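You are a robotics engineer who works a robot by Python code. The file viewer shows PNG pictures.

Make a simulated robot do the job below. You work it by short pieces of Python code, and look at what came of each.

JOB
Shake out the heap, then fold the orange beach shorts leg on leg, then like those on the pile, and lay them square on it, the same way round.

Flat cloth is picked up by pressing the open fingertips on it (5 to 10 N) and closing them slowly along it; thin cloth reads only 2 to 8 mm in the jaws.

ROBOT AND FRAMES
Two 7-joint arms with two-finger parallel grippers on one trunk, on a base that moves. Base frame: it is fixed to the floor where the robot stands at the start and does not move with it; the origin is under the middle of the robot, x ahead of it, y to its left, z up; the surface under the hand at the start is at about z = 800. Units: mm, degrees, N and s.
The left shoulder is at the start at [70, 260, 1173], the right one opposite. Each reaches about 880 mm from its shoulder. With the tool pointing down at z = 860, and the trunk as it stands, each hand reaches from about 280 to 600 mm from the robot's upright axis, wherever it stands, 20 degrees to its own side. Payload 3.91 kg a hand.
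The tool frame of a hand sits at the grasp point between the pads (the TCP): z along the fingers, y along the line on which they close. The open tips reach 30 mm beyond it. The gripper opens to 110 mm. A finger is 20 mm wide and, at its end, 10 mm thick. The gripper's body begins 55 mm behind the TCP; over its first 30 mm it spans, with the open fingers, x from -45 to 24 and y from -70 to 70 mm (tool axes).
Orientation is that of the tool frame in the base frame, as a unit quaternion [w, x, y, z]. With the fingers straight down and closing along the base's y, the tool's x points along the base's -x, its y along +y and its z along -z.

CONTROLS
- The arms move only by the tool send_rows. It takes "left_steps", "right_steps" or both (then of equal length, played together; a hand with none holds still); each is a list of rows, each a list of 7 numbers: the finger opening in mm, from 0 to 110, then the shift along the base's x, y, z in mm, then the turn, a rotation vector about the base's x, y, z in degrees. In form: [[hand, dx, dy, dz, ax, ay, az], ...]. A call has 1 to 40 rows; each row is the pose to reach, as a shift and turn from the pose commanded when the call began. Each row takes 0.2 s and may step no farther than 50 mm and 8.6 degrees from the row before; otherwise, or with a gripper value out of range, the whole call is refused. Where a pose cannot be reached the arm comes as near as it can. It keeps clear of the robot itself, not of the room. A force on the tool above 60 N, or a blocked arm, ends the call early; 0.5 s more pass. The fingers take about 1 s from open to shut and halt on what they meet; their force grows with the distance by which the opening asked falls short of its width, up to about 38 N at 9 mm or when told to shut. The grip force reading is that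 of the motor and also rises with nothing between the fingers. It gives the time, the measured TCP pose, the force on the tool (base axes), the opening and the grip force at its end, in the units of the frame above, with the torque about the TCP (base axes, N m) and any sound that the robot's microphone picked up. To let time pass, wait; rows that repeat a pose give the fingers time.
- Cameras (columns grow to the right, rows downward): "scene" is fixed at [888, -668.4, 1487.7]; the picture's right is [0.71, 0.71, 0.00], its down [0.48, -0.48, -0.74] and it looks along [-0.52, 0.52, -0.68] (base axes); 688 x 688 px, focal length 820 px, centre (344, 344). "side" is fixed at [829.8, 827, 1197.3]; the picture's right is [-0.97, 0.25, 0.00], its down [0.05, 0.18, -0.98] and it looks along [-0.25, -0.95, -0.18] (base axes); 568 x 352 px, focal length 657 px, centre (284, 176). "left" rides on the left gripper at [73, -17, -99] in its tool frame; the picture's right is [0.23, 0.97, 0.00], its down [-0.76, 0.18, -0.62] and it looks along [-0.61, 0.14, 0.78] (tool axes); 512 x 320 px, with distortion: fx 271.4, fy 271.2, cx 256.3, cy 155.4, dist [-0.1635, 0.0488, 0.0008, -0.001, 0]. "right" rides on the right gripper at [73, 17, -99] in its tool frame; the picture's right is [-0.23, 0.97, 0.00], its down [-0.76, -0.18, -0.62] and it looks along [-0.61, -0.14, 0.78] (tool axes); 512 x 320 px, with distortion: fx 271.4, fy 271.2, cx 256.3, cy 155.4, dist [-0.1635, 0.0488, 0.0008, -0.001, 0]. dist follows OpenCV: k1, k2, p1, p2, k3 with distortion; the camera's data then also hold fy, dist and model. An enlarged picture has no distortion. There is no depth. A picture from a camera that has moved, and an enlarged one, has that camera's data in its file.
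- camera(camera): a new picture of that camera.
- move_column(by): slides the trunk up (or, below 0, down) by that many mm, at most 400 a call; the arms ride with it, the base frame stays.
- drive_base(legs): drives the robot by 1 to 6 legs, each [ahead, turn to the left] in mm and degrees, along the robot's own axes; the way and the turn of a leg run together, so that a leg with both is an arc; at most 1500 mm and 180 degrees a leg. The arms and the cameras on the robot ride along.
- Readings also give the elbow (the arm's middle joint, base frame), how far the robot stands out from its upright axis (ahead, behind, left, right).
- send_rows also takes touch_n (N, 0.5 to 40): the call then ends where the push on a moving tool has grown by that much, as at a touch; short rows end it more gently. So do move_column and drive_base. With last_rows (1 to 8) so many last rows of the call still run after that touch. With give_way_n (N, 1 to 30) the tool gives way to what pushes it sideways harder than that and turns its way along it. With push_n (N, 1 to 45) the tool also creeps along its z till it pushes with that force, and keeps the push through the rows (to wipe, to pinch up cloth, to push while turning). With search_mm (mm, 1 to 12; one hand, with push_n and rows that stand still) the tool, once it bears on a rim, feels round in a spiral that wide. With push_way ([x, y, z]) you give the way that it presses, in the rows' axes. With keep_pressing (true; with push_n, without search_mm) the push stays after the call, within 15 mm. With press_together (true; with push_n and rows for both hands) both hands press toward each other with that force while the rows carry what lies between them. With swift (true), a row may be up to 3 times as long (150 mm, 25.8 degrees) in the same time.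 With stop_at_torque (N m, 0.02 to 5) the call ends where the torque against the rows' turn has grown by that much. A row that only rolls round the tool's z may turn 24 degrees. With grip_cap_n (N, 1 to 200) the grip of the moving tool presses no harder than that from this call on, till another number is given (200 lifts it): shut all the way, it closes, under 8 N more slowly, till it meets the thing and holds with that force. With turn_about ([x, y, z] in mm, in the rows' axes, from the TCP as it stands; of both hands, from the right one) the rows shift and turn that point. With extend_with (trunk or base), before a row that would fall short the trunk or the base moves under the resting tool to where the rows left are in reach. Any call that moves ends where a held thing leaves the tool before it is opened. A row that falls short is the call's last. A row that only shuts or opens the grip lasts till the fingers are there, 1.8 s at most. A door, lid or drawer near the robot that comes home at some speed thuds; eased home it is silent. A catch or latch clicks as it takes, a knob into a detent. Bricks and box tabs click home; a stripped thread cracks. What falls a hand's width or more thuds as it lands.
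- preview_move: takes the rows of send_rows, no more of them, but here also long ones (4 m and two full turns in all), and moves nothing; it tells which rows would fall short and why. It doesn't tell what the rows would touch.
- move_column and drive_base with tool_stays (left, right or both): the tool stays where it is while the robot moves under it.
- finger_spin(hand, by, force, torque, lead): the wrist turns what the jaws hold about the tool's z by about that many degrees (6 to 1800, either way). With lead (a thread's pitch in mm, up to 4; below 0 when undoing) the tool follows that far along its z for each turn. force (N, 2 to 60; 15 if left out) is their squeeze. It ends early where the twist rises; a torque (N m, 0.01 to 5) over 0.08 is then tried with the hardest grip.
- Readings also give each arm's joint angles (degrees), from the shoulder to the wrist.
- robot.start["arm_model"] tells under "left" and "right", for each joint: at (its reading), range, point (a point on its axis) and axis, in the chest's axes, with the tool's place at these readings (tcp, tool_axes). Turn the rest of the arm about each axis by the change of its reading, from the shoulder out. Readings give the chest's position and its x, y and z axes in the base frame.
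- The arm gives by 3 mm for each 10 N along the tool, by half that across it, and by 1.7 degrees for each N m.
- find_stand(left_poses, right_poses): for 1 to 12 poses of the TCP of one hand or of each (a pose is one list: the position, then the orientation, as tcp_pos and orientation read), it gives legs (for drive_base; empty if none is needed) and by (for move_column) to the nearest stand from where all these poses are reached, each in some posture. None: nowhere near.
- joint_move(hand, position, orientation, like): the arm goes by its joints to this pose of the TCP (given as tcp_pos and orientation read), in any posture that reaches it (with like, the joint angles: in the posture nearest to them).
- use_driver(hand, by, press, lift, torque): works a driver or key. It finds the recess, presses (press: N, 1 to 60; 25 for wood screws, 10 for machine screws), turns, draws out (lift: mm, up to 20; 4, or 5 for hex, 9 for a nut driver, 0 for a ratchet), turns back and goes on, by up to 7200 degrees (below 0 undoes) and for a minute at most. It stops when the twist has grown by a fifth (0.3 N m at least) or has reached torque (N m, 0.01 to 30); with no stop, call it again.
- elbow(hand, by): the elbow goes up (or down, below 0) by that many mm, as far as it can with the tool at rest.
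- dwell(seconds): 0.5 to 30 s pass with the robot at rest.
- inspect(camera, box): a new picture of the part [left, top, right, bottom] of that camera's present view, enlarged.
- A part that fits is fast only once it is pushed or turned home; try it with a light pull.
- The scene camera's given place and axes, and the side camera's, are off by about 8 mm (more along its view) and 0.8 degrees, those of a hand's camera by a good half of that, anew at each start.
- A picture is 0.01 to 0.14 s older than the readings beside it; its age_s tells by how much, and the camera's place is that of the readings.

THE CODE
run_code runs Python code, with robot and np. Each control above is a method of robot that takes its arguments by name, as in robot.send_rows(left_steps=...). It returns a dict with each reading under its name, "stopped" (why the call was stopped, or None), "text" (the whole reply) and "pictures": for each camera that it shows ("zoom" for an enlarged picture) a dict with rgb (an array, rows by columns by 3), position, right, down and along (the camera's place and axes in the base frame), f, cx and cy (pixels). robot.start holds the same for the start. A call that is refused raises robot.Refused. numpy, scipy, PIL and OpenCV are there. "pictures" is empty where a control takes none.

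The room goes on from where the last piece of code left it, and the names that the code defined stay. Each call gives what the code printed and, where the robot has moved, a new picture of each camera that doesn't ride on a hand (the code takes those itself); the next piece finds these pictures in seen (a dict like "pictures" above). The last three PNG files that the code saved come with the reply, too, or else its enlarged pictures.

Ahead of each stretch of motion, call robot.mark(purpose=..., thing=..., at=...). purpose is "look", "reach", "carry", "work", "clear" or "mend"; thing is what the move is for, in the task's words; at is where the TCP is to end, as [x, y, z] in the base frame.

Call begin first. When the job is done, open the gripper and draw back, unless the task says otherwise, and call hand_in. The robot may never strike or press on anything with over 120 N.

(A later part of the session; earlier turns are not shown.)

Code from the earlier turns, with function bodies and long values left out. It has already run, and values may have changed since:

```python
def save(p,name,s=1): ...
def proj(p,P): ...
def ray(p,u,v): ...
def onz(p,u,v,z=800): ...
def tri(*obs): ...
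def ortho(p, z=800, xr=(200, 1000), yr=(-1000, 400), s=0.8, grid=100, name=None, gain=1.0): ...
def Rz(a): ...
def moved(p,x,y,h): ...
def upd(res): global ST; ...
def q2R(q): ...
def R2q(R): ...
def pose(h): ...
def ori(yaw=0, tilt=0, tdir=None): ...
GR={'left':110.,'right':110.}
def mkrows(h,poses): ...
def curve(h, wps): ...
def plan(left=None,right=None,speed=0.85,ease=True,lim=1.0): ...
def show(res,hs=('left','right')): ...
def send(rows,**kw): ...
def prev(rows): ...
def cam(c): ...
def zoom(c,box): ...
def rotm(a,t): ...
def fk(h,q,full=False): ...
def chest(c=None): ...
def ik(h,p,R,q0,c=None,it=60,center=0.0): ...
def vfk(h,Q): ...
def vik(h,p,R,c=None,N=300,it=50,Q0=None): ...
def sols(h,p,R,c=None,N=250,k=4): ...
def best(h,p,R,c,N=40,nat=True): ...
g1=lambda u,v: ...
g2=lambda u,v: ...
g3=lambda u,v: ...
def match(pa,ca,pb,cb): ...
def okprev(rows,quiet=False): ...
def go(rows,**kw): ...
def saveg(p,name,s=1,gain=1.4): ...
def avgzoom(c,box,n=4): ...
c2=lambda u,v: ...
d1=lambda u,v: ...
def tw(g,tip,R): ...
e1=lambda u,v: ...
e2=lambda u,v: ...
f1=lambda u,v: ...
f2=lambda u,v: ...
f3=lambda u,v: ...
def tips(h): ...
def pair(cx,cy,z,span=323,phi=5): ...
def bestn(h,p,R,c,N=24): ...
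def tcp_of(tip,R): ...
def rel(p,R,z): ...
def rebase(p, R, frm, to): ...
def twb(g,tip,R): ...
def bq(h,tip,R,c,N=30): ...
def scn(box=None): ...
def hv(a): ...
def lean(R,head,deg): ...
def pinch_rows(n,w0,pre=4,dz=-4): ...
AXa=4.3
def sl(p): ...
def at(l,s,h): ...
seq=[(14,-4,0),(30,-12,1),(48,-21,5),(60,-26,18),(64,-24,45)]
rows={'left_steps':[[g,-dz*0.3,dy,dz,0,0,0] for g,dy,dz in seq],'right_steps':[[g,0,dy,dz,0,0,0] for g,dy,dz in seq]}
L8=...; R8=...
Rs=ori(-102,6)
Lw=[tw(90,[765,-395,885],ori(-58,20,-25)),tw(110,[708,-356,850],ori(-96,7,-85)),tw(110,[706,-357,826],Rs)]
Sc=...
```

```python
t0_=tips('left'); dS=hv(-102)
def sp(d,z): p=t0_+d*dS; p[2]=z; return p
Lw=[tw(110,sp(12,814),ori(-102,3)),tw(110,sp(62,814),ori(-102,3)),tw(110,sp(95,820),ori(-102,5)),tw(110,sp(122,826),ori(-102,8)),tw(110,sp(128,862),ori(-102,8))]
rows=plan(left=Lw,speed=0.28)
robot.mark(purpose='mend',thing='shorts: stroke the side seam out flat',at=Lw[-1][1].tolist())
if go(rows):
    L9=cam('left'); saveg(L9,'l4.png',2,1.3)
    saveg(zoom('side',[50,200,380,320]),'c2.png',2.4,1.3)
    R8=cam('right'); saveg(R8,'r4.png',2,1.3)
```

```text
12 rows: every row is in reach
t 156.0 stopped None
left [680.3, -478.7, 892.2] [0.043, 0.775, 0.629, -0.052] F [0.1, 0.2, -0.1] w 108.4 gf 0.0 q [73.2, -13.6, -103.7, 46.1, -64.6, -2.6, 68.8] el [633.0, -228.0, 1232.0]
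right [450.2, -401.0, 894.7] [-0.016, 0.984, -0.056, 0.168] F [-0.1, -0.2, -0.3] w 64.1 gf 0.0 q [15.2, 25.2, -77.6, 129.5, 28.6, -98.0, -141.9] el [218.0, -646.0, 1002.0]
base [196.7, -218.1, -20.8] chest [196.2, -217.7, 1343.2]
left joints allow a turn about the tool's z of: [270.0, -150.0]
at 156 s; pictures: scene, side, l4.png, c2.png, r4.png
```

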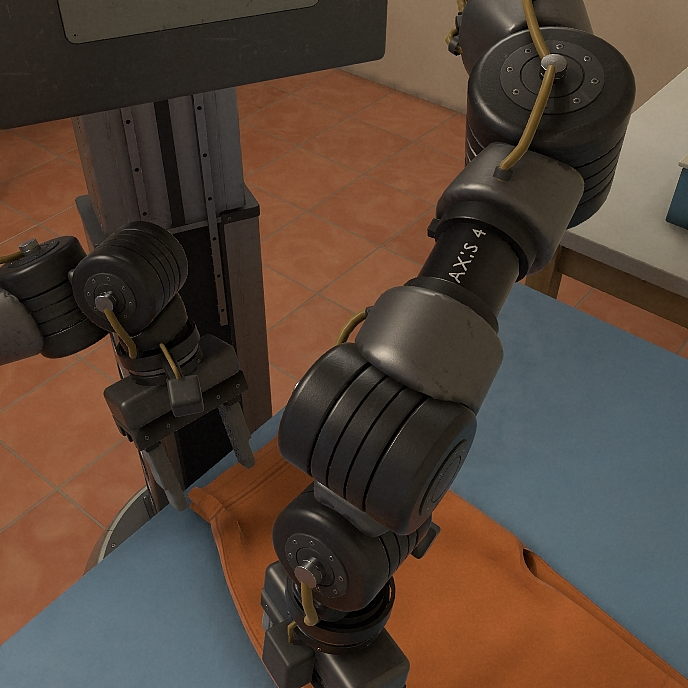

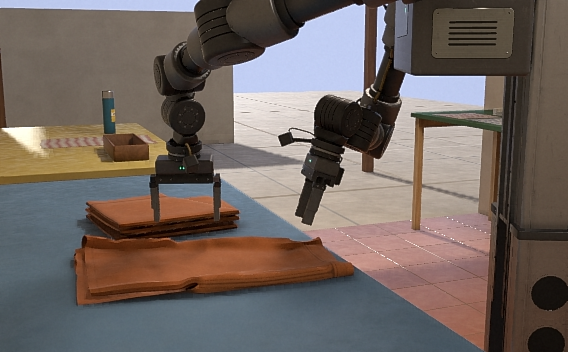

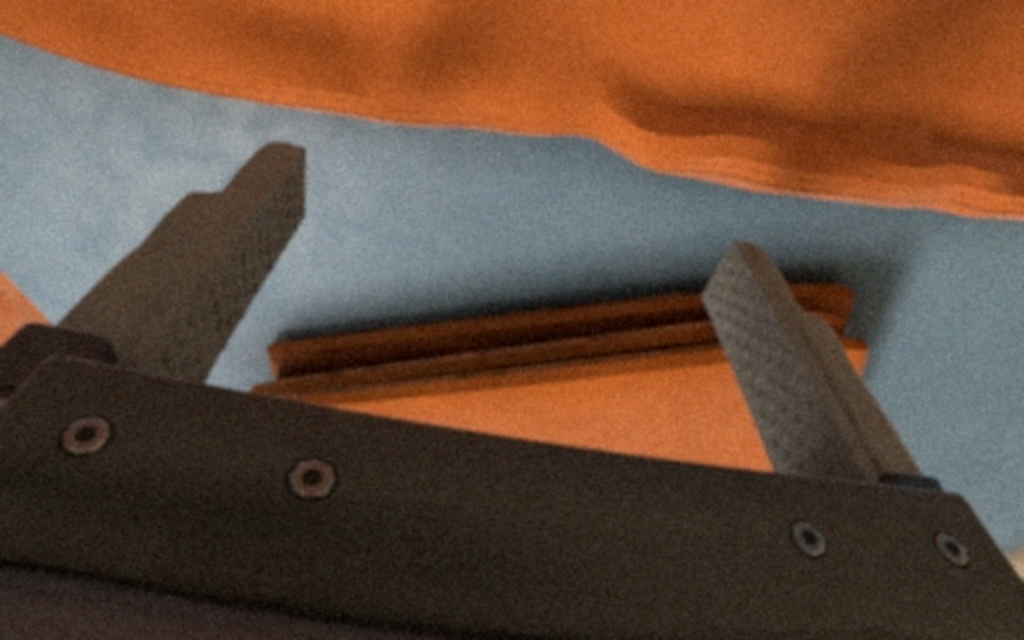

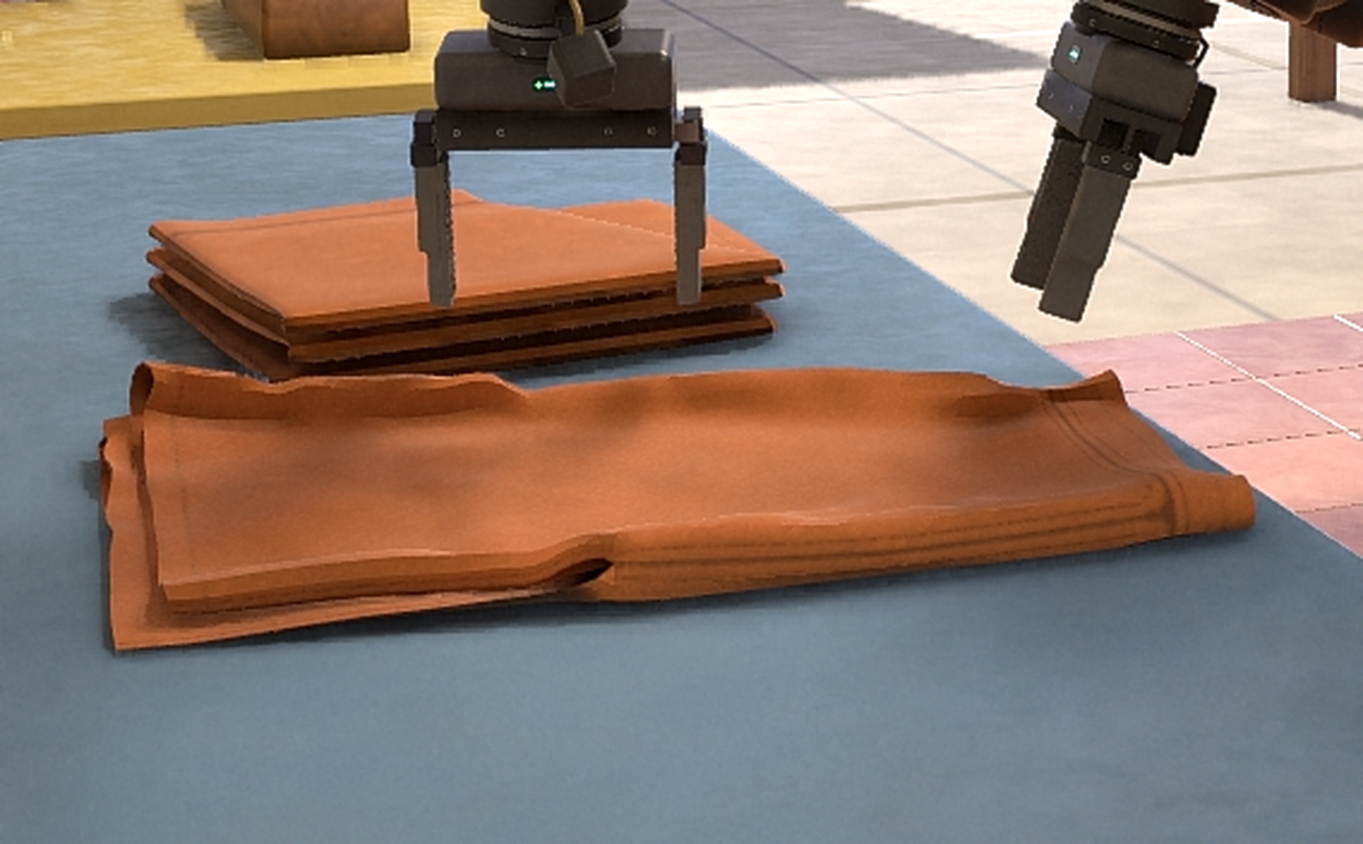

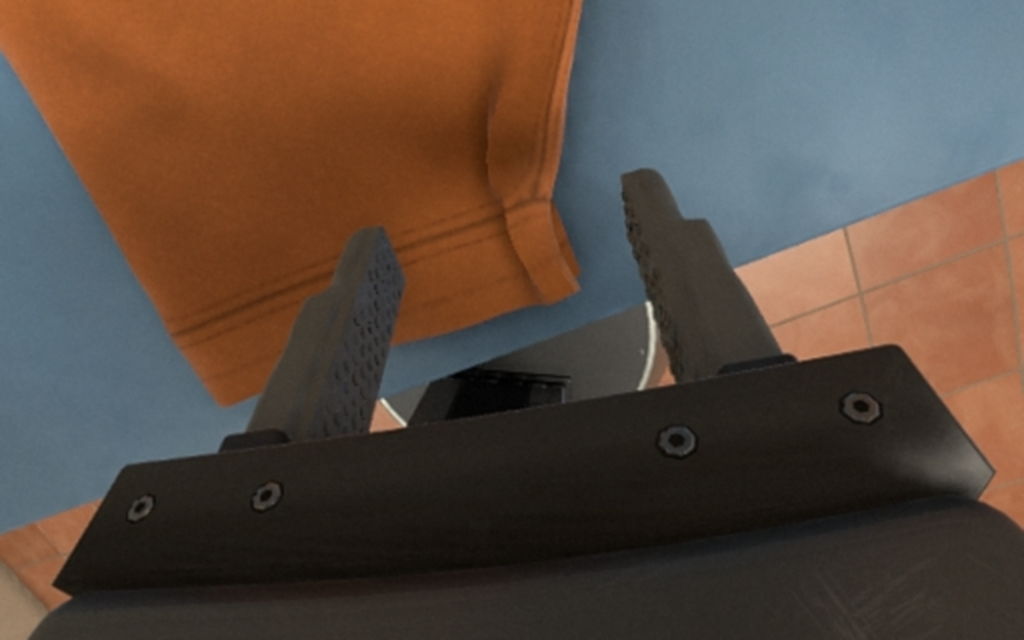

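```python
def RL_(t,le=8): return lean(ori(AXa-90,t,AXa),AXa,-le)
def RR_(t,le=8): return lean(ori(AXa+90,t,AXa),AXa,le)
print(RL_(7).apply([0,0,1]),RR_(7).apply([0,0,1]))
for hd in (-10,-6,-2):
    c0=[196.5,-218,1343,hd]; c1=[196.5,-218,1275,hd]
    a=[bq('left',at(-45,-38,803),RL_(7),c0) if False else bq('left',at(-45,-38,3),RL_(7),c0),bq('right',at(-45,-170,3),RR_(7),c0),
       bq('left',at(20,-38,130),RL_(25),c0),bq('right',at(20,-170,130),RR_(25),c0),
       bq('left',at(200,-38,215),RL_(40),c1),bq('right',at(200,-170,215),RR_(40),c1),
       bq('left',at(470,-38,15),RL_(32),c1),bq('right',at(470,-170,15),RR_(32),c1)]
    print(hd,[round(x[0]) for x in a]); print('   ',*[x[1] for x in a],sep='\n    ')
```

```text
[ 0.13188354 -0.12860928 -0.98288676] [ 0.11116906  0.1468845  -0.98288676]
-10 [19, 19, -1, 4, 8, 7, 34, 8]
   
    [  0.  12. -65. 116.  -3. -96.  -7.]
    [-22.  -3. -15. 123.  -5. -96. -86.]
    None
    [ -14.    2.  -25.  140.   -3. -100.  -76.]
    [ 117.  -15. -126.  130.  -74.  -28.  161.]
    [  96.   18. -102.  130.  -77.  -43.   99.]
    [ 63.  11. -76.  52. -44. -42.  32.]
    [ 59. -15. -17.  15. -12. -41. -68.]
-6 [19, 20, -1, 2, 7, 10, 27, 20]
   
    [  2.  10. -67. 114.   1. -96. -13.]
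    [  53.   28. -110.  124.  -63.  -53.   76.]
    None
    [ -13.   10.  -29.  142.    3. -100.  -71.]
    [ 115.  -15. -122.  126.  -77.  -28.  155.]
    [ 115.   11. -131.  134.  -50.  -44.  106.]
    [ 61.   4. -70.  45. -40. -42.  21.]
    [ 60.  -3. -49.  27. -35. -34. -24.]
-2 [19, 18, 0, -1, 7, 6, 19, 30]
   
    [  1.   7. -65. 112.  -4. -96. -14.]
    [  51.   31. -109.  126.  -63.  -56.   78.]
    [  27.    8.  -86.  127.    4. -115.    2.]
    None
    [ 114.  -16. -120.  122.  -76.  -28.  149.]
    [ 120.    9. -141.  137.  -42.  -47.  110.]
    [ 59.  -4. -61.  36. -33. -45.   4.]
    [ 65.   7. -78.  39. -40. -22.   9.]
at 156 s; pictures: none, as the robot has not moved
```

```python
robot.mark(purpose='reach',thing='shorts: waistband',at=at(-45,-38,90).tolist())
res=upd(robot.drive_base(legs=[[0,15.5]])); show(res)
res=upd(robot.move_column(by=75)); show(res)
La=cam('left'); Ra=cam('right')
ortho(La,z=815,xr=(560,940),yr=(-560,-160),s=2,grid=20,name='o1.png',gain=1.2)
ortho(Ra,z=815,xr=(380,620),yr=(-480,-180),s=3,grid=20,name='o2.png',gain=1.2)
Lw=[tw(70,at(90,-70,105),RL_(6,6)),tw(50,at(-45,-36,50),RL_(7))]
Rw=[tw(55,at(-10,-165,95),lean(ori(135,14,AXa),AXa,4)),tw(50,at(-45,-170,50),RR_(7))]
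okprev(plan(left=Lw+[tw(50,at(-45,-36,3),RL_(7))],right=Rw+[tw(50,at(-45,-170,3),RR_(7))]))
```

```text
t 157.8 stopped None
left [733.1, -336.7, 892.0] [0.05, 0.682, 0.729, -0.046] F [0.3, 0.5, 0.1] w 108.4 gf 0.0 q [73.2, -13.6, -103.6, 46.2, -64.6, -2.6, 68.8] el [619.0, -109.0, 1232.0]
right [490.9, -324.5, 895.2] [-0.039, 0.982, 0.08, 0.164] F [0.1, -0.3, -0.2] w 64.1 gf 0.0 q [15.2, 25.1, -77.5, 129.5, 28.5, -98.1, -141.9] el [334.0, -623.0, 1002.0]
base [194.6, -219.2, -4.6] chest [196.5, -217.2, 1343.2]
t 159.2 stopped None
left [732.8, -336.8, 966.7] [0.05, 0.682, 0.729, -0.045] F [-0.1, 0.7, 0.1] w 108.4 gf 0.2 q [73.1, -13.5, -103.5, 46.2, -64.7, -2.7, 68.7] el [619.0, -109.0, 1306.0]
right [490.8, -325.1, 969.4] [-0.039, 0.982, 0.08, 0.164] F [-0.1, -0.1, -0.1] w 64.1 gf 0.0 q [15.1, 25.1, -77.5, 129.5, 28.6, -98.1, -142.0] el [334.0, -623.0, 1077.0]
base [194.5, -219.2, -4.6] chest [196.3, -217.8, 1417.8]
15 rows: every row is in reach
at 159 s; pictures: scene, side, o1.png, o2.png
```

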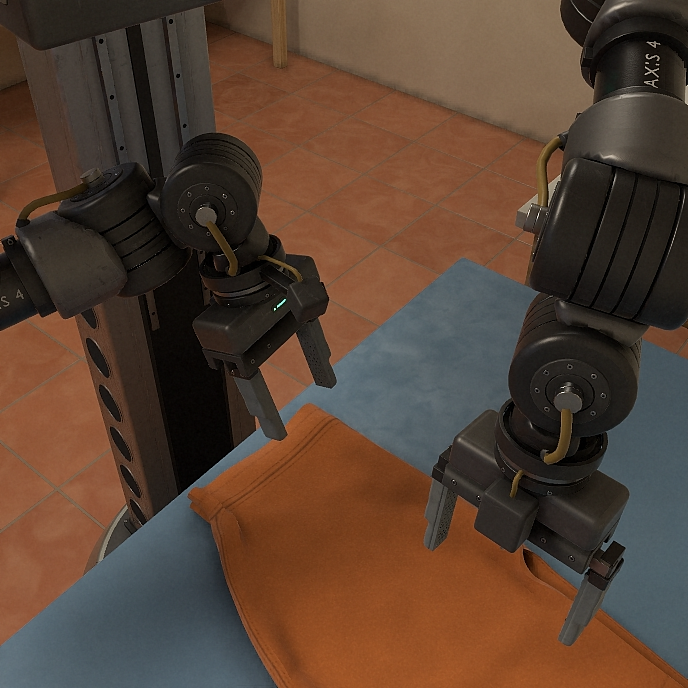

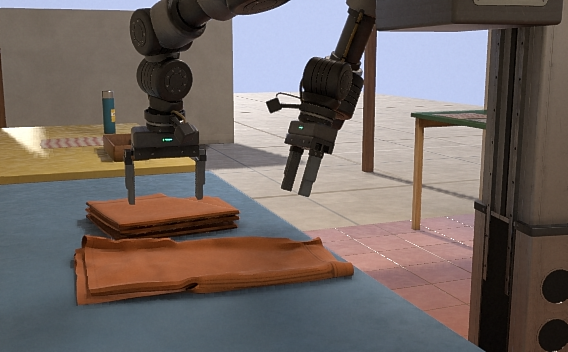

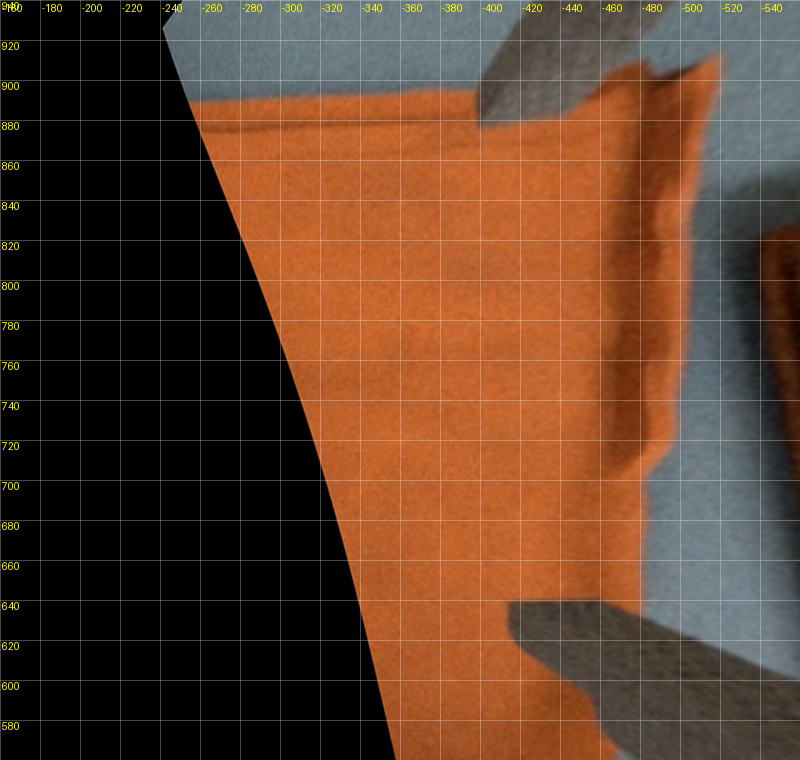

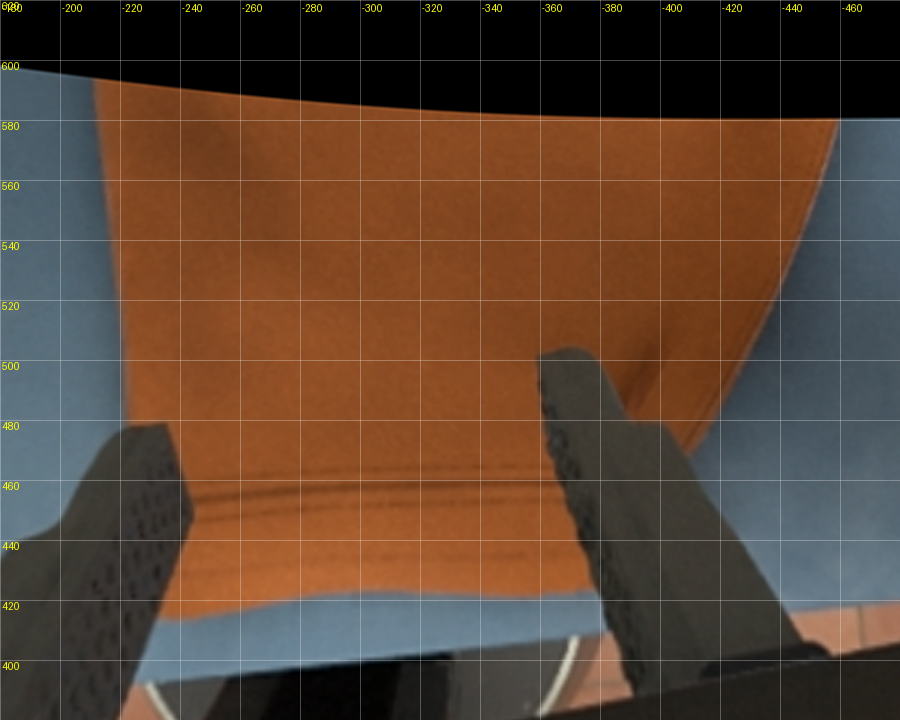

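```python
Lw=[tw(70,at(90,-70,105),RL_(6,6)),tw(46,at(-50,-32,55),RL_(7)),tw(42,at(-54,-32,20),RL_(7))]
Rw=[tw(55,at(-10,-165,95),lean(ori(135,14,AXa),AXa,4)),tw(46,at(-52,-162,55),RR_(7)),tw(42,at(-55,-162,20),RR_(7))]
robot.mark(purpose='reach',thing='shorts: waistband',at=Lw[-1][1].tolist())
if go(plan(left=Lw,right=Rw)):
    saveg(cam('left'),'l4.png',2,1.3); saveg(cam('right'),'r4.png',2,1.3)
    saveg(zoom('side',[270,190,400,300]),'c2.png',2.4,1.3)
```

```text
15 rows: every row is in reach
t 162.8 stopped None
left [421.2, -246.6, 849.9] [0.092, 0.674, 0.733, 0.0] F [0.0, 0.2, 0.1] w 43.6 gf 0.0 q [53.4, -7.3, -125.3, 100.5, -62.7, -51.0, 117.0] el [568.0, -60.0, 1182.0]
right [429.3, -384.2, 849.9] [-0.093, 0.726, -0.682, -0.009] F [-0.3, -0.3, -0.1] w 43.9 gf 0.0 q [-22.6, -5.3, -24.5, 113.8, 63.1, -81.7, -141.5] el [131.0, -424.9, 1061.0]
base [194.6, -219.2, -4.6] chest [196.4, -218.6, 1418.3]
left joints allow a turn about the tool's z of: [300.0, -270.0]
right joints allow a turn about the tool's z of: [30.0, -160.0]
at 163 s; pictures: scene, side, l4.png, r4.png, c2.png
```

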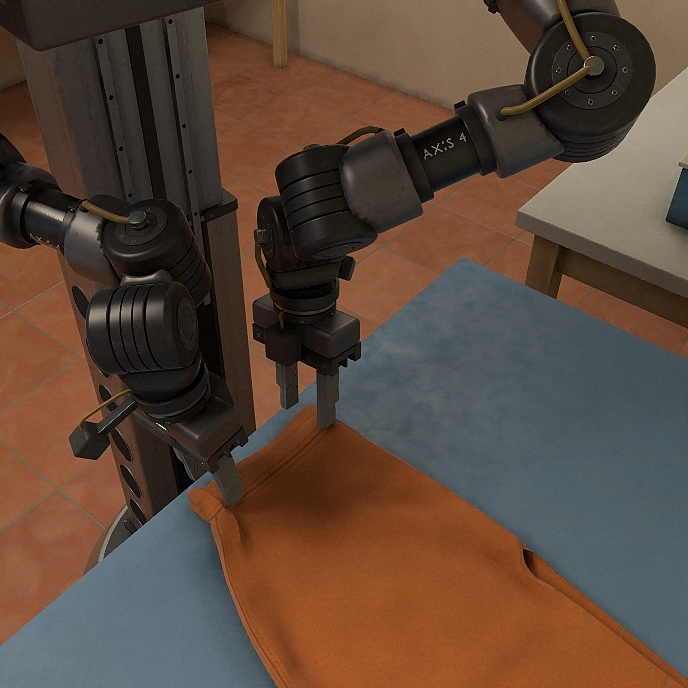

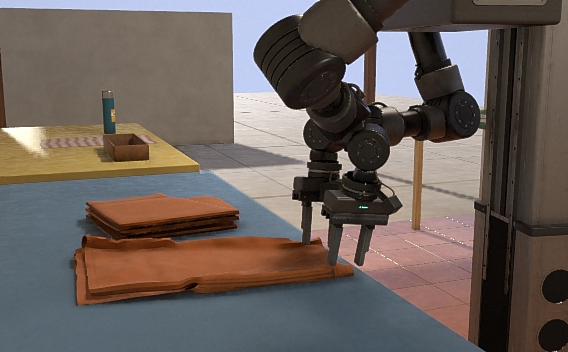

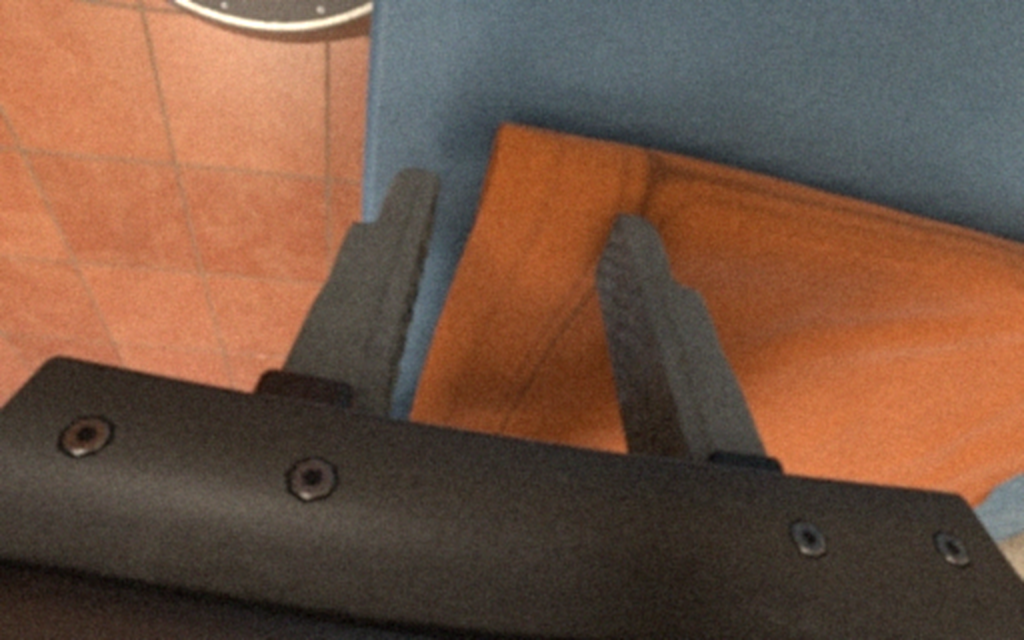

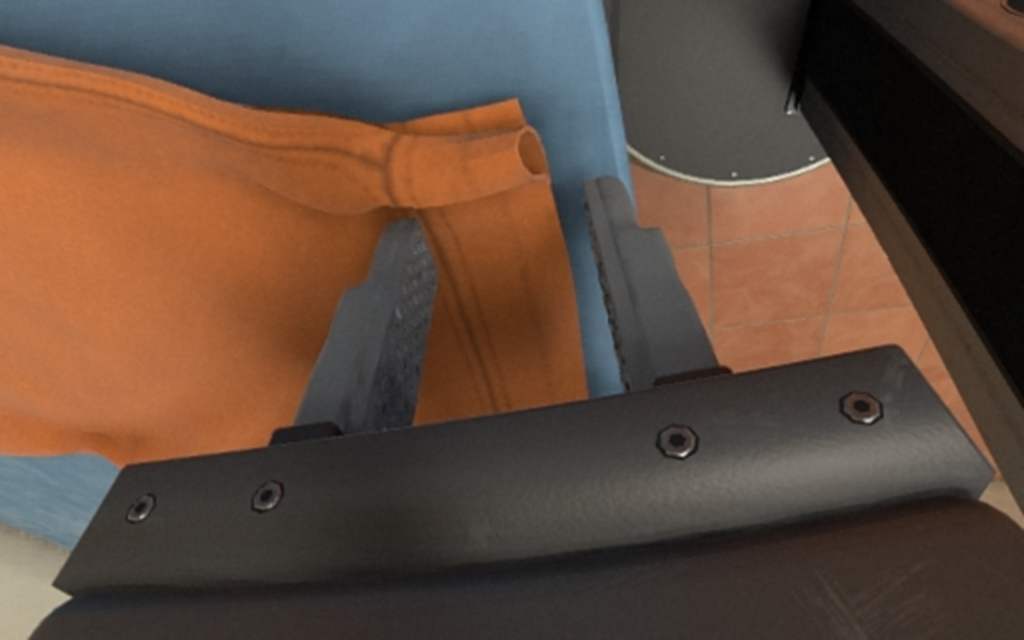

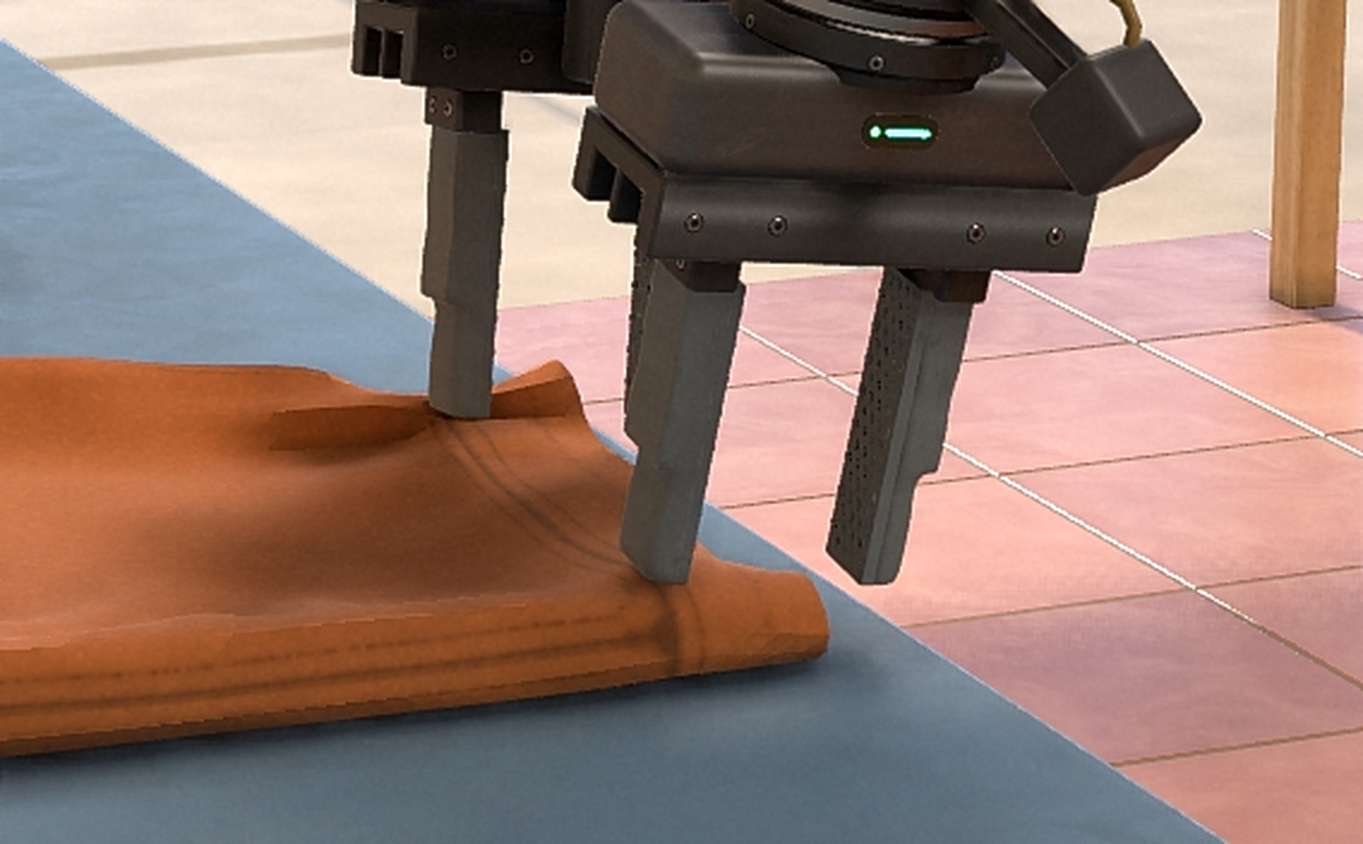

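```python
n=hv(AXa)
def pinch_rows2(n,w0,dz,wend=9,pre=4,k=0.8):
    rows=[[w0,0,0,dz*0.6,0,0,0]]+[[w0,0,0,dz,0,0,0]]*pre
    for w in list(np.arange(w0-7,5,-7))+[0,0]:
        s=(w0-max(w,wend))/2*k
        rows.append([float(w),float(n[0]*s),float(n[1]*s),dz,0,0,0])
    return rows
rows={'left_steps':pinch_rows2(n,43,-13),'right_steps':pinch_rows2(n,43,-13)}
robot.mark(purpose='reach',thing='shorts: pinch the waistband',at=(pose('left')[0]+n*14+[0,0,-15]).tolist())
if go(rows,push_n=6.5,push_way=[0,0,-1]):
    print(tips('left'),tips('right'),sl(tips('left')),sl(tips('right')))
    saveg(cam('left'),'l4.png',2,1.3); saveg(cam('right'),'r4.png',2,1.3)
    saveg(zoom('side',[270,190,400,300]),'c2.png',2.4,1.3)
```

```text
12 rows: every row is in reach
t 164.2 stopped stopped in row 3 (right hand): the arm was blocked (upper arm on the robot's body); the commanded pose is now the measured one
left [421.8, -245.7, 842.9] [0.092, 0.674, 0.733, 0.0] F [0.1, 0.3, 0.4] w 43.6 gf 0.0 q [52.9, -7.0, -125.8, 99.3, -60.8, -51.0, 114.8] el [566.0, -58.0, 1179.0]
right [429.5, -389.8, 842.0] [-0.089, 0.727, -0.681, -0.006] F [0.3, -0.2, -0.2] w 43.9 gf 0.0 q [-23.8, -9.5, -18.2, 112.6, 57.9, -79.7, -144.2] el [128.0, -401.0, 1067.0]
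base [194.5, -219.2, -4.6] chest [196.2, -217.2, 1418.3]
left joints allow a turn about the tool's z of: [300.0, -270.0]
right joints allow a turn about the tool's z of: [0.0, -240.0]
the right upper arm leant on something, up to 73 N
hardest press of base, trunk or arm so far: 67 N
stops so far: 1
stopped in row 3 (right hand): the arm was blocked (upper arm on the robot's body); the commanded pose is now the measured one
[ 425.84604266 -249.42037211  813.40782527] [ 432.87398663 -385.6736792   812.47730211] (np.float64(-52.668555046614806), np.float64(-31.56018862493263)) (np.float64(-55.876493301552806), np.float64(-167.95690714110378))
at 164 s; hardest press of base, trunk or arm so far: 67 N; pictures: scene, side, l4.png, r4.png, c2.png
```

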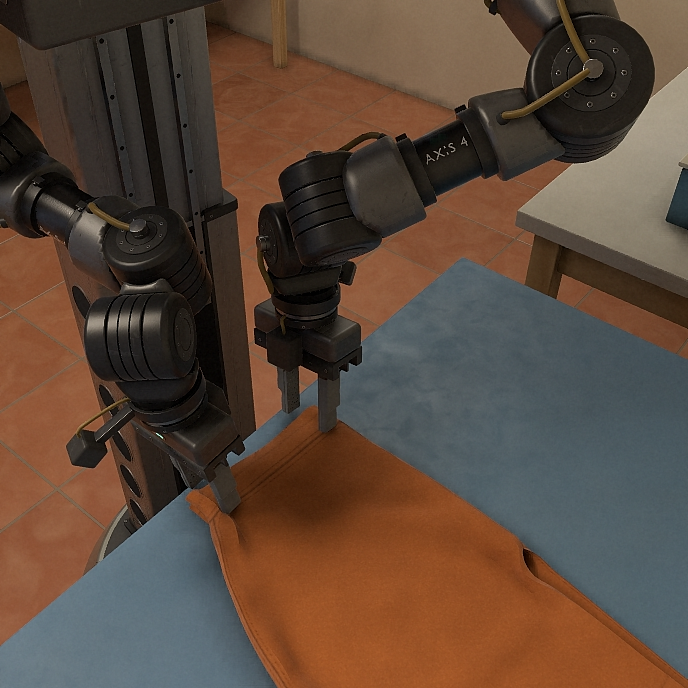

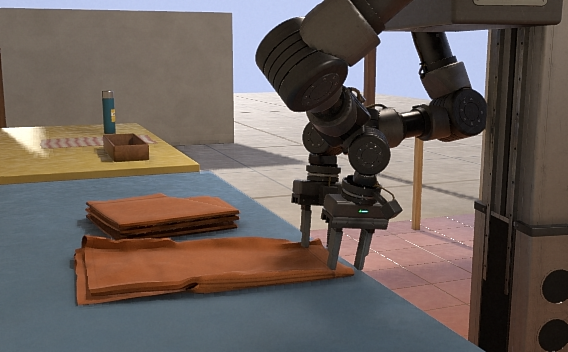

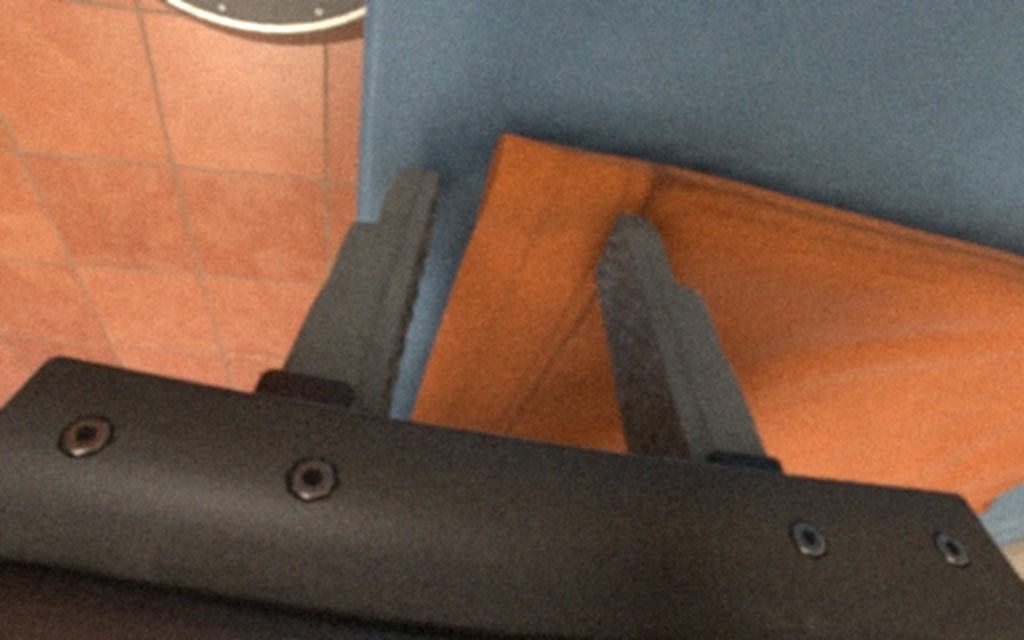

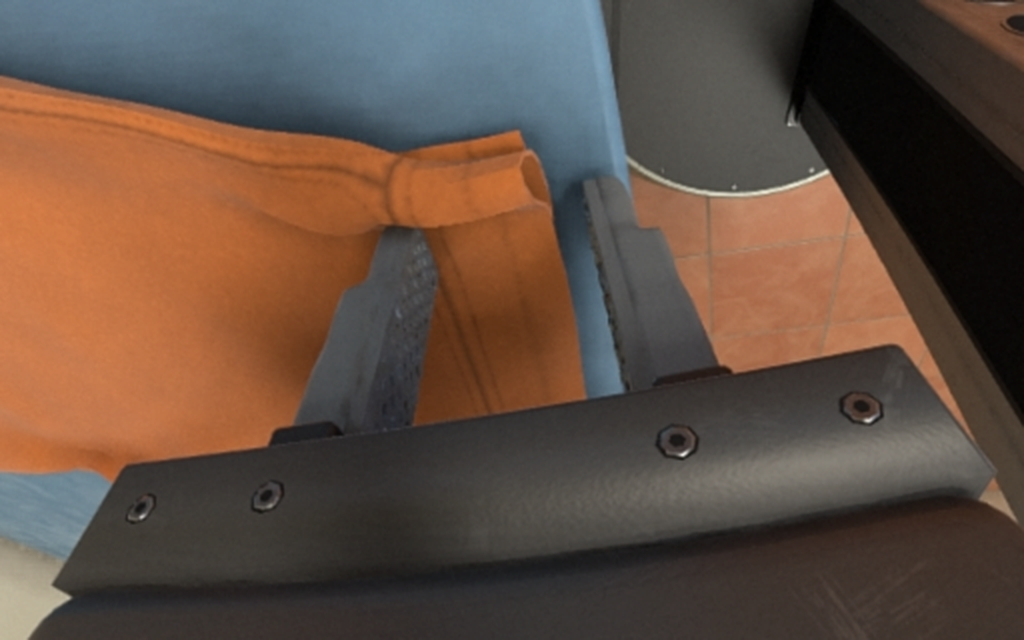

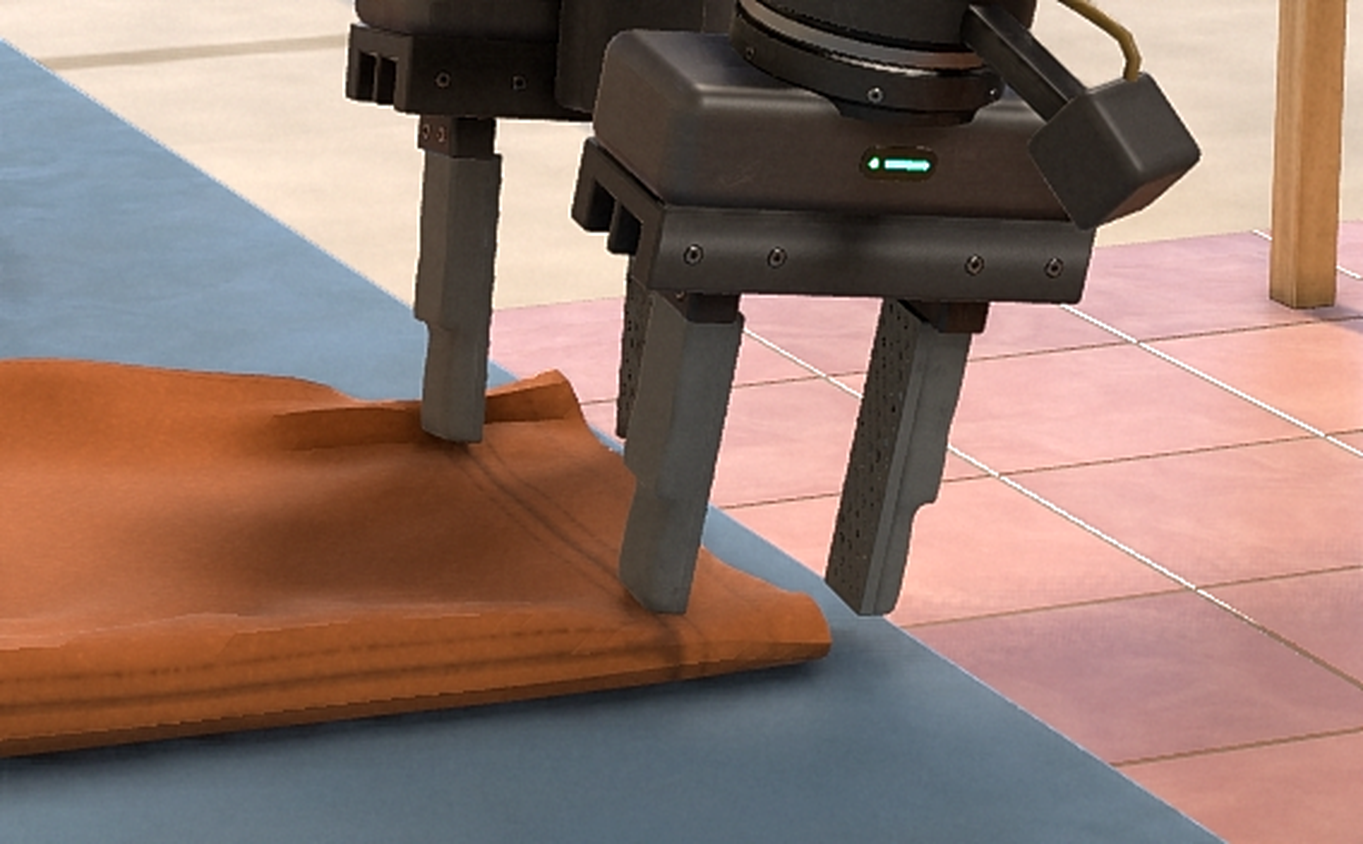

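```python
GR['left']=43.; GR['right']=43.
for le in (8,0,-5):
    R_=RR_(7,le); Q,m,el=vik('right',tcp_of(at(-55,-162,12),R_),R_,N=500)
    o=np.lexsort((Q[:,4],)); print('lean',le); last=None
    for i in o:
        if last is None or np.abs(Q[i]-last).max()>22: print('  ',Q[i].round(0),round(m[i]),el[i].round(0)); last=Q[i]
```

```text
8.  113.  -39.  -54.   56.] 29 [ 482. -658. 1180.]
   [-24.   0.  -7. 113. -38. -81. -54.] 23 [ 118. -470. 1061.]
   [  50.   28. -120.  113.  -38.  -54.   57.] 27 [ 487. -655. 1183.]
   [-24.   0.  -7. 114. -37. -81. -56.] 23 [ 117. -469. 1061.]
   [  52.   26. -124.  114.  -36.  -53.   59.] 23 [ 500. -648. 1191.]
   [-25.  -0.  -8. 114. -30. -81. -62.] 23 [ 112. -464. 1063.]
   [  58.   22. -133.  114.  -30.  -52.   64.] 14 [ 528. -624. 1209.]
   [-26.  -1.  -9. 114. -22. -81. -69.] 22 [ 108. -459. 1065.]
   [  65.   13. -147.  114.  -22.  -50.   72.] 0 [ 564. -577. 1236.]
   [-26.  -1.  -9. 114. -17. -81. -74.] 22 [ 106. -456. 1066.]
   [-27.  -3. -13. 114.   5. -81. -93.] 20 [ 102. -444. 1069.]
   [ -26.   -5.  -17.  114.   30.  -81. -116.] 18 [ 109. -428. 1068.]
   [ -23.  -13.  -16.  112.   62.  -79. -152.] 10 [ 135. -381. 1069.]
lean 0
   [ 20.  25. -72. 109. -84. -69.  58.] 0 [ 367. -626. 1089.]
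   [ -8.  13. -27. 109. -84. -85.  14.] 0 [ 216. -549. 1046.]
   [ 20.  25. -72. 109. -84. -69.  58.] 0 [ 367. -626. 1089.]
   [ -8.  13. -27. 109. -84. -85.  14.] 0 [ 216. -549. 1046.]
   [ 20.  25. -72. 109. -84. -69.  58.] 0 [ 367. -626. 1089.]
   [ -8.  13. -27. 109. -82. -85.  12.] 2 [ 212. -550. 1046.]
   [ 25.  26. -79. 109. -81. -67.  61.] 3 [ 386. -629. 1099.]
   [ -9.  13. -27. 109. -81. -85.  11.] 3 [ 212. -550. 1046.]
   [ 25.  26. -80. 109. -81. -67.  61.] 3 [ 389. -630. 1100.]
   [ -9.  13. -27. 109. -80. -85.  10.] 4 [ 210. -550. 1047.]
   [ 28.  26. -84. 109. -79. -66.  63.] 5 [ 402. -631. 1106.]
   [ -9.  13. -27. 110. -77. -85.   8.] 7 [ 207. -551. 1047.]
   [ 30.  25. -87. 110. -77. -65.  65.] 7 [ 412. -631. 1112.]
   [ -9.  13. -27. 110. -77. -85.   7.] 7 [ 207. -551. 1047.]
   [ 31.  25. -88. 110. -77. -65.  65.] 7 [ 415. -631. 1114.]
   [ -9.  13. -27. 110. -77. -85.   7.] 7 [ 207. -551. 1047.]
   [ 31.  25. -89. 110. -76. -65.  66.] 8 [ 418. -631. 1115.]
   [ -9.  13. -27. 110. -76. -85.   6.] 8 [ 206. -552. 1047.]
   [ 33.  25. -91. 110. -75. -64.  67.] 9 [ 426. -630. 1119.]
   [-10.  13. -27. 110. -73. -85.   4.] 11 [ 203. -553. 1048.]
   [ 36.  25. -97. 110. -73. -62.  69.] 11 [ 442. -628. 1129.]
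   [-10.  13. -27. 110. -73. -85.   3.] 11 [ 202. -553. 1048.]
   [ 37.  24. -98. 110. -72. -62.  70.] 12 [ 448. -627. 1132.]
   [-10.  14. -27. 110. -72. -85.   2.] 12 [ 201. -554. 1048.]
   [  40.   24. -102.  110.  -70.  -61.   72.] 14 [ 460. -624. 1139.]
   [-11.  14. -27. 111. -68. -85.  -1.] 16 [ 198. -555. 1049.]
   [  42.   23. -106.  111.  -68.  -60.   73.] 16 [ 470. -620. 1146.]
   [-11.  14. -27. 111. -67. -85.  -2.] 17 [ 196. -556. 1049.]
   [  47.   21. -113.  111.  -64.  -58.   77.] 20 [ 494. -610. 1161.]
   [-12.  14. -28. 111. -61. -85.  -7.] 23 [ 191. -559. 1051.]
   [  50.   19. -118.  111.  -61.  -57.   79.] 23 [ 507. -601. 1171.]
   [-12.  15. -28. 111. -59. -85.  -8.] 25 [ 190. -560. 1051.]
   [  53.   17. -123.  111.  -58.  -56.   82.] 24 [ 522. -590. 1182.]
   [-12.  15. -28. 111. -58. -85. -10.] 26 [ 188. -560. 1051.]
   [  54.   16. -125.  112.  -57.  -55.   83.] 22 [ 528. -585. 1187.]
   [-13.  15. -29. 112. -53. -85. -13.] 30 [ 185. -562. 1052.]
   [  58.   12. -132.  112.  -52.  -53.   87.] 15 [ 547. -564. 1203.]
   [-13.  16. -29. 112. -50. -85. -16.] 30 [ 182. -564. 1053.]
   [  61.    9. -138.  112.  -49.  -52.   89.] 9 [ 559. -546. 1215.]
   [-13.  16. -30. 112. -46. -85. -19.] 30 [ 180. -566. 1054.]
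   [  62.    7. -141.  112.  -46.  -51.   91.] 6 [ 566. -535. 1222.]
   [-13.  16. -30. 112. -46. -85. -20.] 30 [ 180. -566. 1054.]
   [  63.    6. -142.  112.  -45.  -51.   92.] 5 [ 569. -528. 1226.]
   [-13.  16. -30. 112. -45. -85. -20.] 30 [ 179. -566. 1054.]
   [  63.    6. -143.  112.  -45.  -51.   92.] 4 [ 569. -527. 1227.]
   [-14.  16. -31. 113. -42. -85. -22.] 30 [ 178. -568. 1055.]
   [  65.    3. -147.  113.  -42.  -50.   95.] 0 [ 577. -510. 1236.]
   [-14.  17. -32. 113. -37. -85. -26.] 30 [ 175. -570. 1056.]
   [-15.  19. -39. 114. -11. -85. -46.] 30 [ 169. -578. 1059.]
   [-14.  19. -46. 114.  15. -85. -65.] 30 [ 172. -581. 1059.]
   [-12.  19. -52. 113.  37. -85. -82.] 30 [ 181. -576. 1056.]
   [  -9.   17.  -58.  111.   61.  -85. -100.] 23 [ 194. -564. 1051.]
   [ -22.  -23.  -12.  110.   75.  -64. -172.] 0 [ 154. -320. 1087.]
   [  -8.   15.  -60.  110.   77.  -85. -115.] 7 [ 205. -549. 1047.]
   [ -22.  -21.  -15.  110.   78.  -65. -172.] 0 [ 155. -331. 1082.]
   [  -8.   15.  -60.  110.   78.  -85. -116.] 6 [ 205. -548. 1047.]
   [ -22.  -20.  -16.  110.   79.  -66. -171.] 1 [ 155. -337. 1079.]
   [  -8.   14.  -60.  110.   79.  -85. -117.] 5 [ 206. -547. 1047.]
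   [ -21.  -18.  -18.  109.   80.  -67. -170.] 2 [ 154. -346. 1076.]
   [  -7.   14.  -60.  109.   81.  -85. -118.] 3 [ 207. -545. 1046.]
   [ -21.  -17.  -20.  109.   81.  -67. -169.] 3 [ 154. -356. 1072.]
   [  -7.   14.  -60.  109.   81.  -85. -119.] 3 [ 208. -544. 1046.]
   [ -21.  -16.  -21.  109.   82.  -68. -168.] 2 [ 154. -362. 1070.]
   [  -7.   13.  -60.  109.   84.  -85. -122.] 0 [ 209. -541. 1045.]
   [ -20.  -13.  -24.  109.   84.  -69. -166.] 0 [ 155. -375. 1065.]
   [  -7.   13.  -60.  109.   84.  -85. -122.] 0 [ 209. -541. 1045.]
   [ -20.  -13.  -24.  109.   84.  -69. -166.] 0 [ 155. -375. 1065.]
   [  -7.   13.  -60.  109.   84.  -85. -122.] 0 [ 209. -541. 1045.]
lean -5
   [ -9.   9. -25. 108. -84. -93.  11.] 0 [ 209. -524. 1043.]
   [  41.   17. -104.  108.  -84.  -61.   87.] 0 [ 474. -584. 1133.]
   [ -9.   9. -26. 108. -84. -93.  11.] 0 [ 209. -524. 1043.]
   [  41.   17. -105.  108.  -84.  -61.   87.] 0 [ 475. -584. 1134.]
   [ -9.   9. -26. 108. -83. -93.  11.] 1 [ 209. -526. 1043.]
   [  42.   17. -105.  108.  -83.  -60.   87.] 1 [ 478. -583. 1136.]
   [ -9.   9. -26. 108. -82. -93.  10.] 2 [ 209. -528. 1043.]
   [  43.   16. -108.  108.  -82.  -60.   88.] 2 [ 485. -580. 1141.]
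   [ -9.  12. -29. 109. -74. -92.   6.] 10 [ 208. -540. 1045.]
   [  50.   13. -119.  109.  -74.  -56.   93.] 10 [ 518. -561. 1167.]
   [ -9.  12. -30. 109. -73. -92.   5.] 11 [ 208. -543. 1046.]
   [  51.   12. -121.  109.  -73.  -55.   93.] 11 [ 522. -558. 1170.]
   [ -9.  12. -30. 109. -71. -91.   4.] 13 [ 208. -546. 1046.]
   [  54.   10. -126.  109.  -69.  -54.   96.] 15 [ 535. -546. 1182.]
   [ -9.  13. -31. 109. -69. -91.   3.] 15 [ 208. -548. 1046.]
   [  55.    9. -127.  109.  -68.  -53.   96.] 16 [ 539. -541. 1186.]
   [ -9.  13. -31. 109. -68. -91.   2.] 16 [ 207. -550. 1047.]
   [  56.    8. -130.  110.  -66.  -52.   98.] 17 [ 545. -534. 1192.]
   [ -9.  14. -32. 110. -64. -91.  -0.] 20 [ 207. -555. 1048.]
   [  58.    6. -133.  110.  -63.  -51.   99.] 14 [ 553. -523. 1201.]
   [ -9.  14. -33. 110. -63. -91.  -1.] 21 [ 207. -556. 1048.]
   [  59.    5. -135.  110.  -62.  -51.  100.] 12 [ 557. -517. 1205.]
   [ -9.  15. -33. 110. -61. -91.  -3.] 23 [ 207. -559. 1049.]
   [  62.    1. -141.  110.  -57.  -49.  103.] 6 [ 569. -493. 1221.]
   [ -9.  16. -35. 110. -57. -90.  -5.] 25 [ 206. -564. 1050.]
   [  64.   -1. -144.  111.  -54.  -48.  105.] 3 [ 574. -481. 1228.]
   [ -9.  16. -36. 111. -53. -90.  -7.] 25 [ 206. -568. 1051.]
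   [  64.   -2. -145.  111.  -53.  -48.  105.] 2 [ 575. -476. 1231.]
   [ -9.  17. -37. 111. -49. -90. -10.] 25 [ 206. -573. 1052.]
   [ -8.  21. -46. 112. -24. -89. -26.] 26 [ 208. -596. 1058.]
   [ -5.  24. -58. 113.   6. -89. -44.] 26 [ 222. -611. 1062.]
   [ -1.  25. -67. 112.  29. -89. -59.] 26 [ 239. -615. 1063.]
   [  3.  24. -77. 111.  53. -90. -74.] 25 [ 263. -610. 1061.]
   [ -22.  -23.  -16.  108.   78.  -58. -172.] 0 [ 154. -319. 1088.]
   [ 10.  22. -88. 108.  80. -92. -91.] 4 [ 297. -597. 1060.]
   [ -22.  -21.  -18.  108.   80.  -59. -171.] 1 [ 154. -328. 1083.]
   [ 10.  21. -89. 108.  82. -93. -92.] 2 [ 300. -596. 1060.]
   [ -21.  -19.  -20.  108.   82.  -60. -170.] 2 [ 154. -338. 1079.]
   [ 11.  21. -90. 108.  83. -93. -93.] 1 [ 303. -594. 1061.]
   [ -21.  -18.  -22.  108.   84.  -61. -169.] 0 [ 155. -348. 1075.]
   [ 11.  21. -90. 108.  84. -93. -93.] 0 [ 304. -594. 1061.]
at 164 s; hardest press of base, trunk or arm so far: 67 N; pictures: none, as the robot has not moved
```

```python
Rh=RR_(7,8)
up=tw(43,at(-45,-185,85),RR_(7,10))
rows=plan(right=[up],speed=0.5)
robot.mark(purpose='mend',thing='right elbow away from the trunk',at=up[1].tolist())
if go(rows):
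    tgt=tw(43,at(-50,-168,80),Rh)
    Q,m,el=vik('right',tgt[1],Rh,Q0=[[50,30,-115,125,-40,-60,57]]); print(Q.round(0),m,el.round(0))
```

```text
4 rows: every row is in reach
t 165.5 stopped None
left [421.6, -246.2, 842.8] [0.092, 0.674, 0.733, 0.0] F [0.0, 0.3, 0.3] w 43.6 gf 0.0 q [52.9, -7.0, -125.8, 99.2, -60.7, -51.0, 114.8] el [566.0, -58.0, 1179.0]
right [441.3, -406.6, 914.5] [-0.104, 0.725, -0.681, -0.02] F [0.1, -0.2, -0.3] w 43.9 gf 0.1 q [-11.9, 18.4, -46.0, 126.7, 64.1, -97.4, -112.4] el [183.0, -576.0, 1056.0]
base [194.5, -219.2, -4.6] chest [196.3, -218.0, 1418.5]
right joints allow a turn about the tool's z of: [280.0, -60.0]
the right upper arm leant on something, up to 40 N
hardest press of base, trunk or arm so far: 67 N
stops so far: 1
[[  56.   27. -116.  126.  -60.  -54.   79.]] [18.1735814] [[ 516. -652. 1213.]]
at 165 s; hardest press of base, trunk or arm so far: 67 N; pictures: scene, side
```

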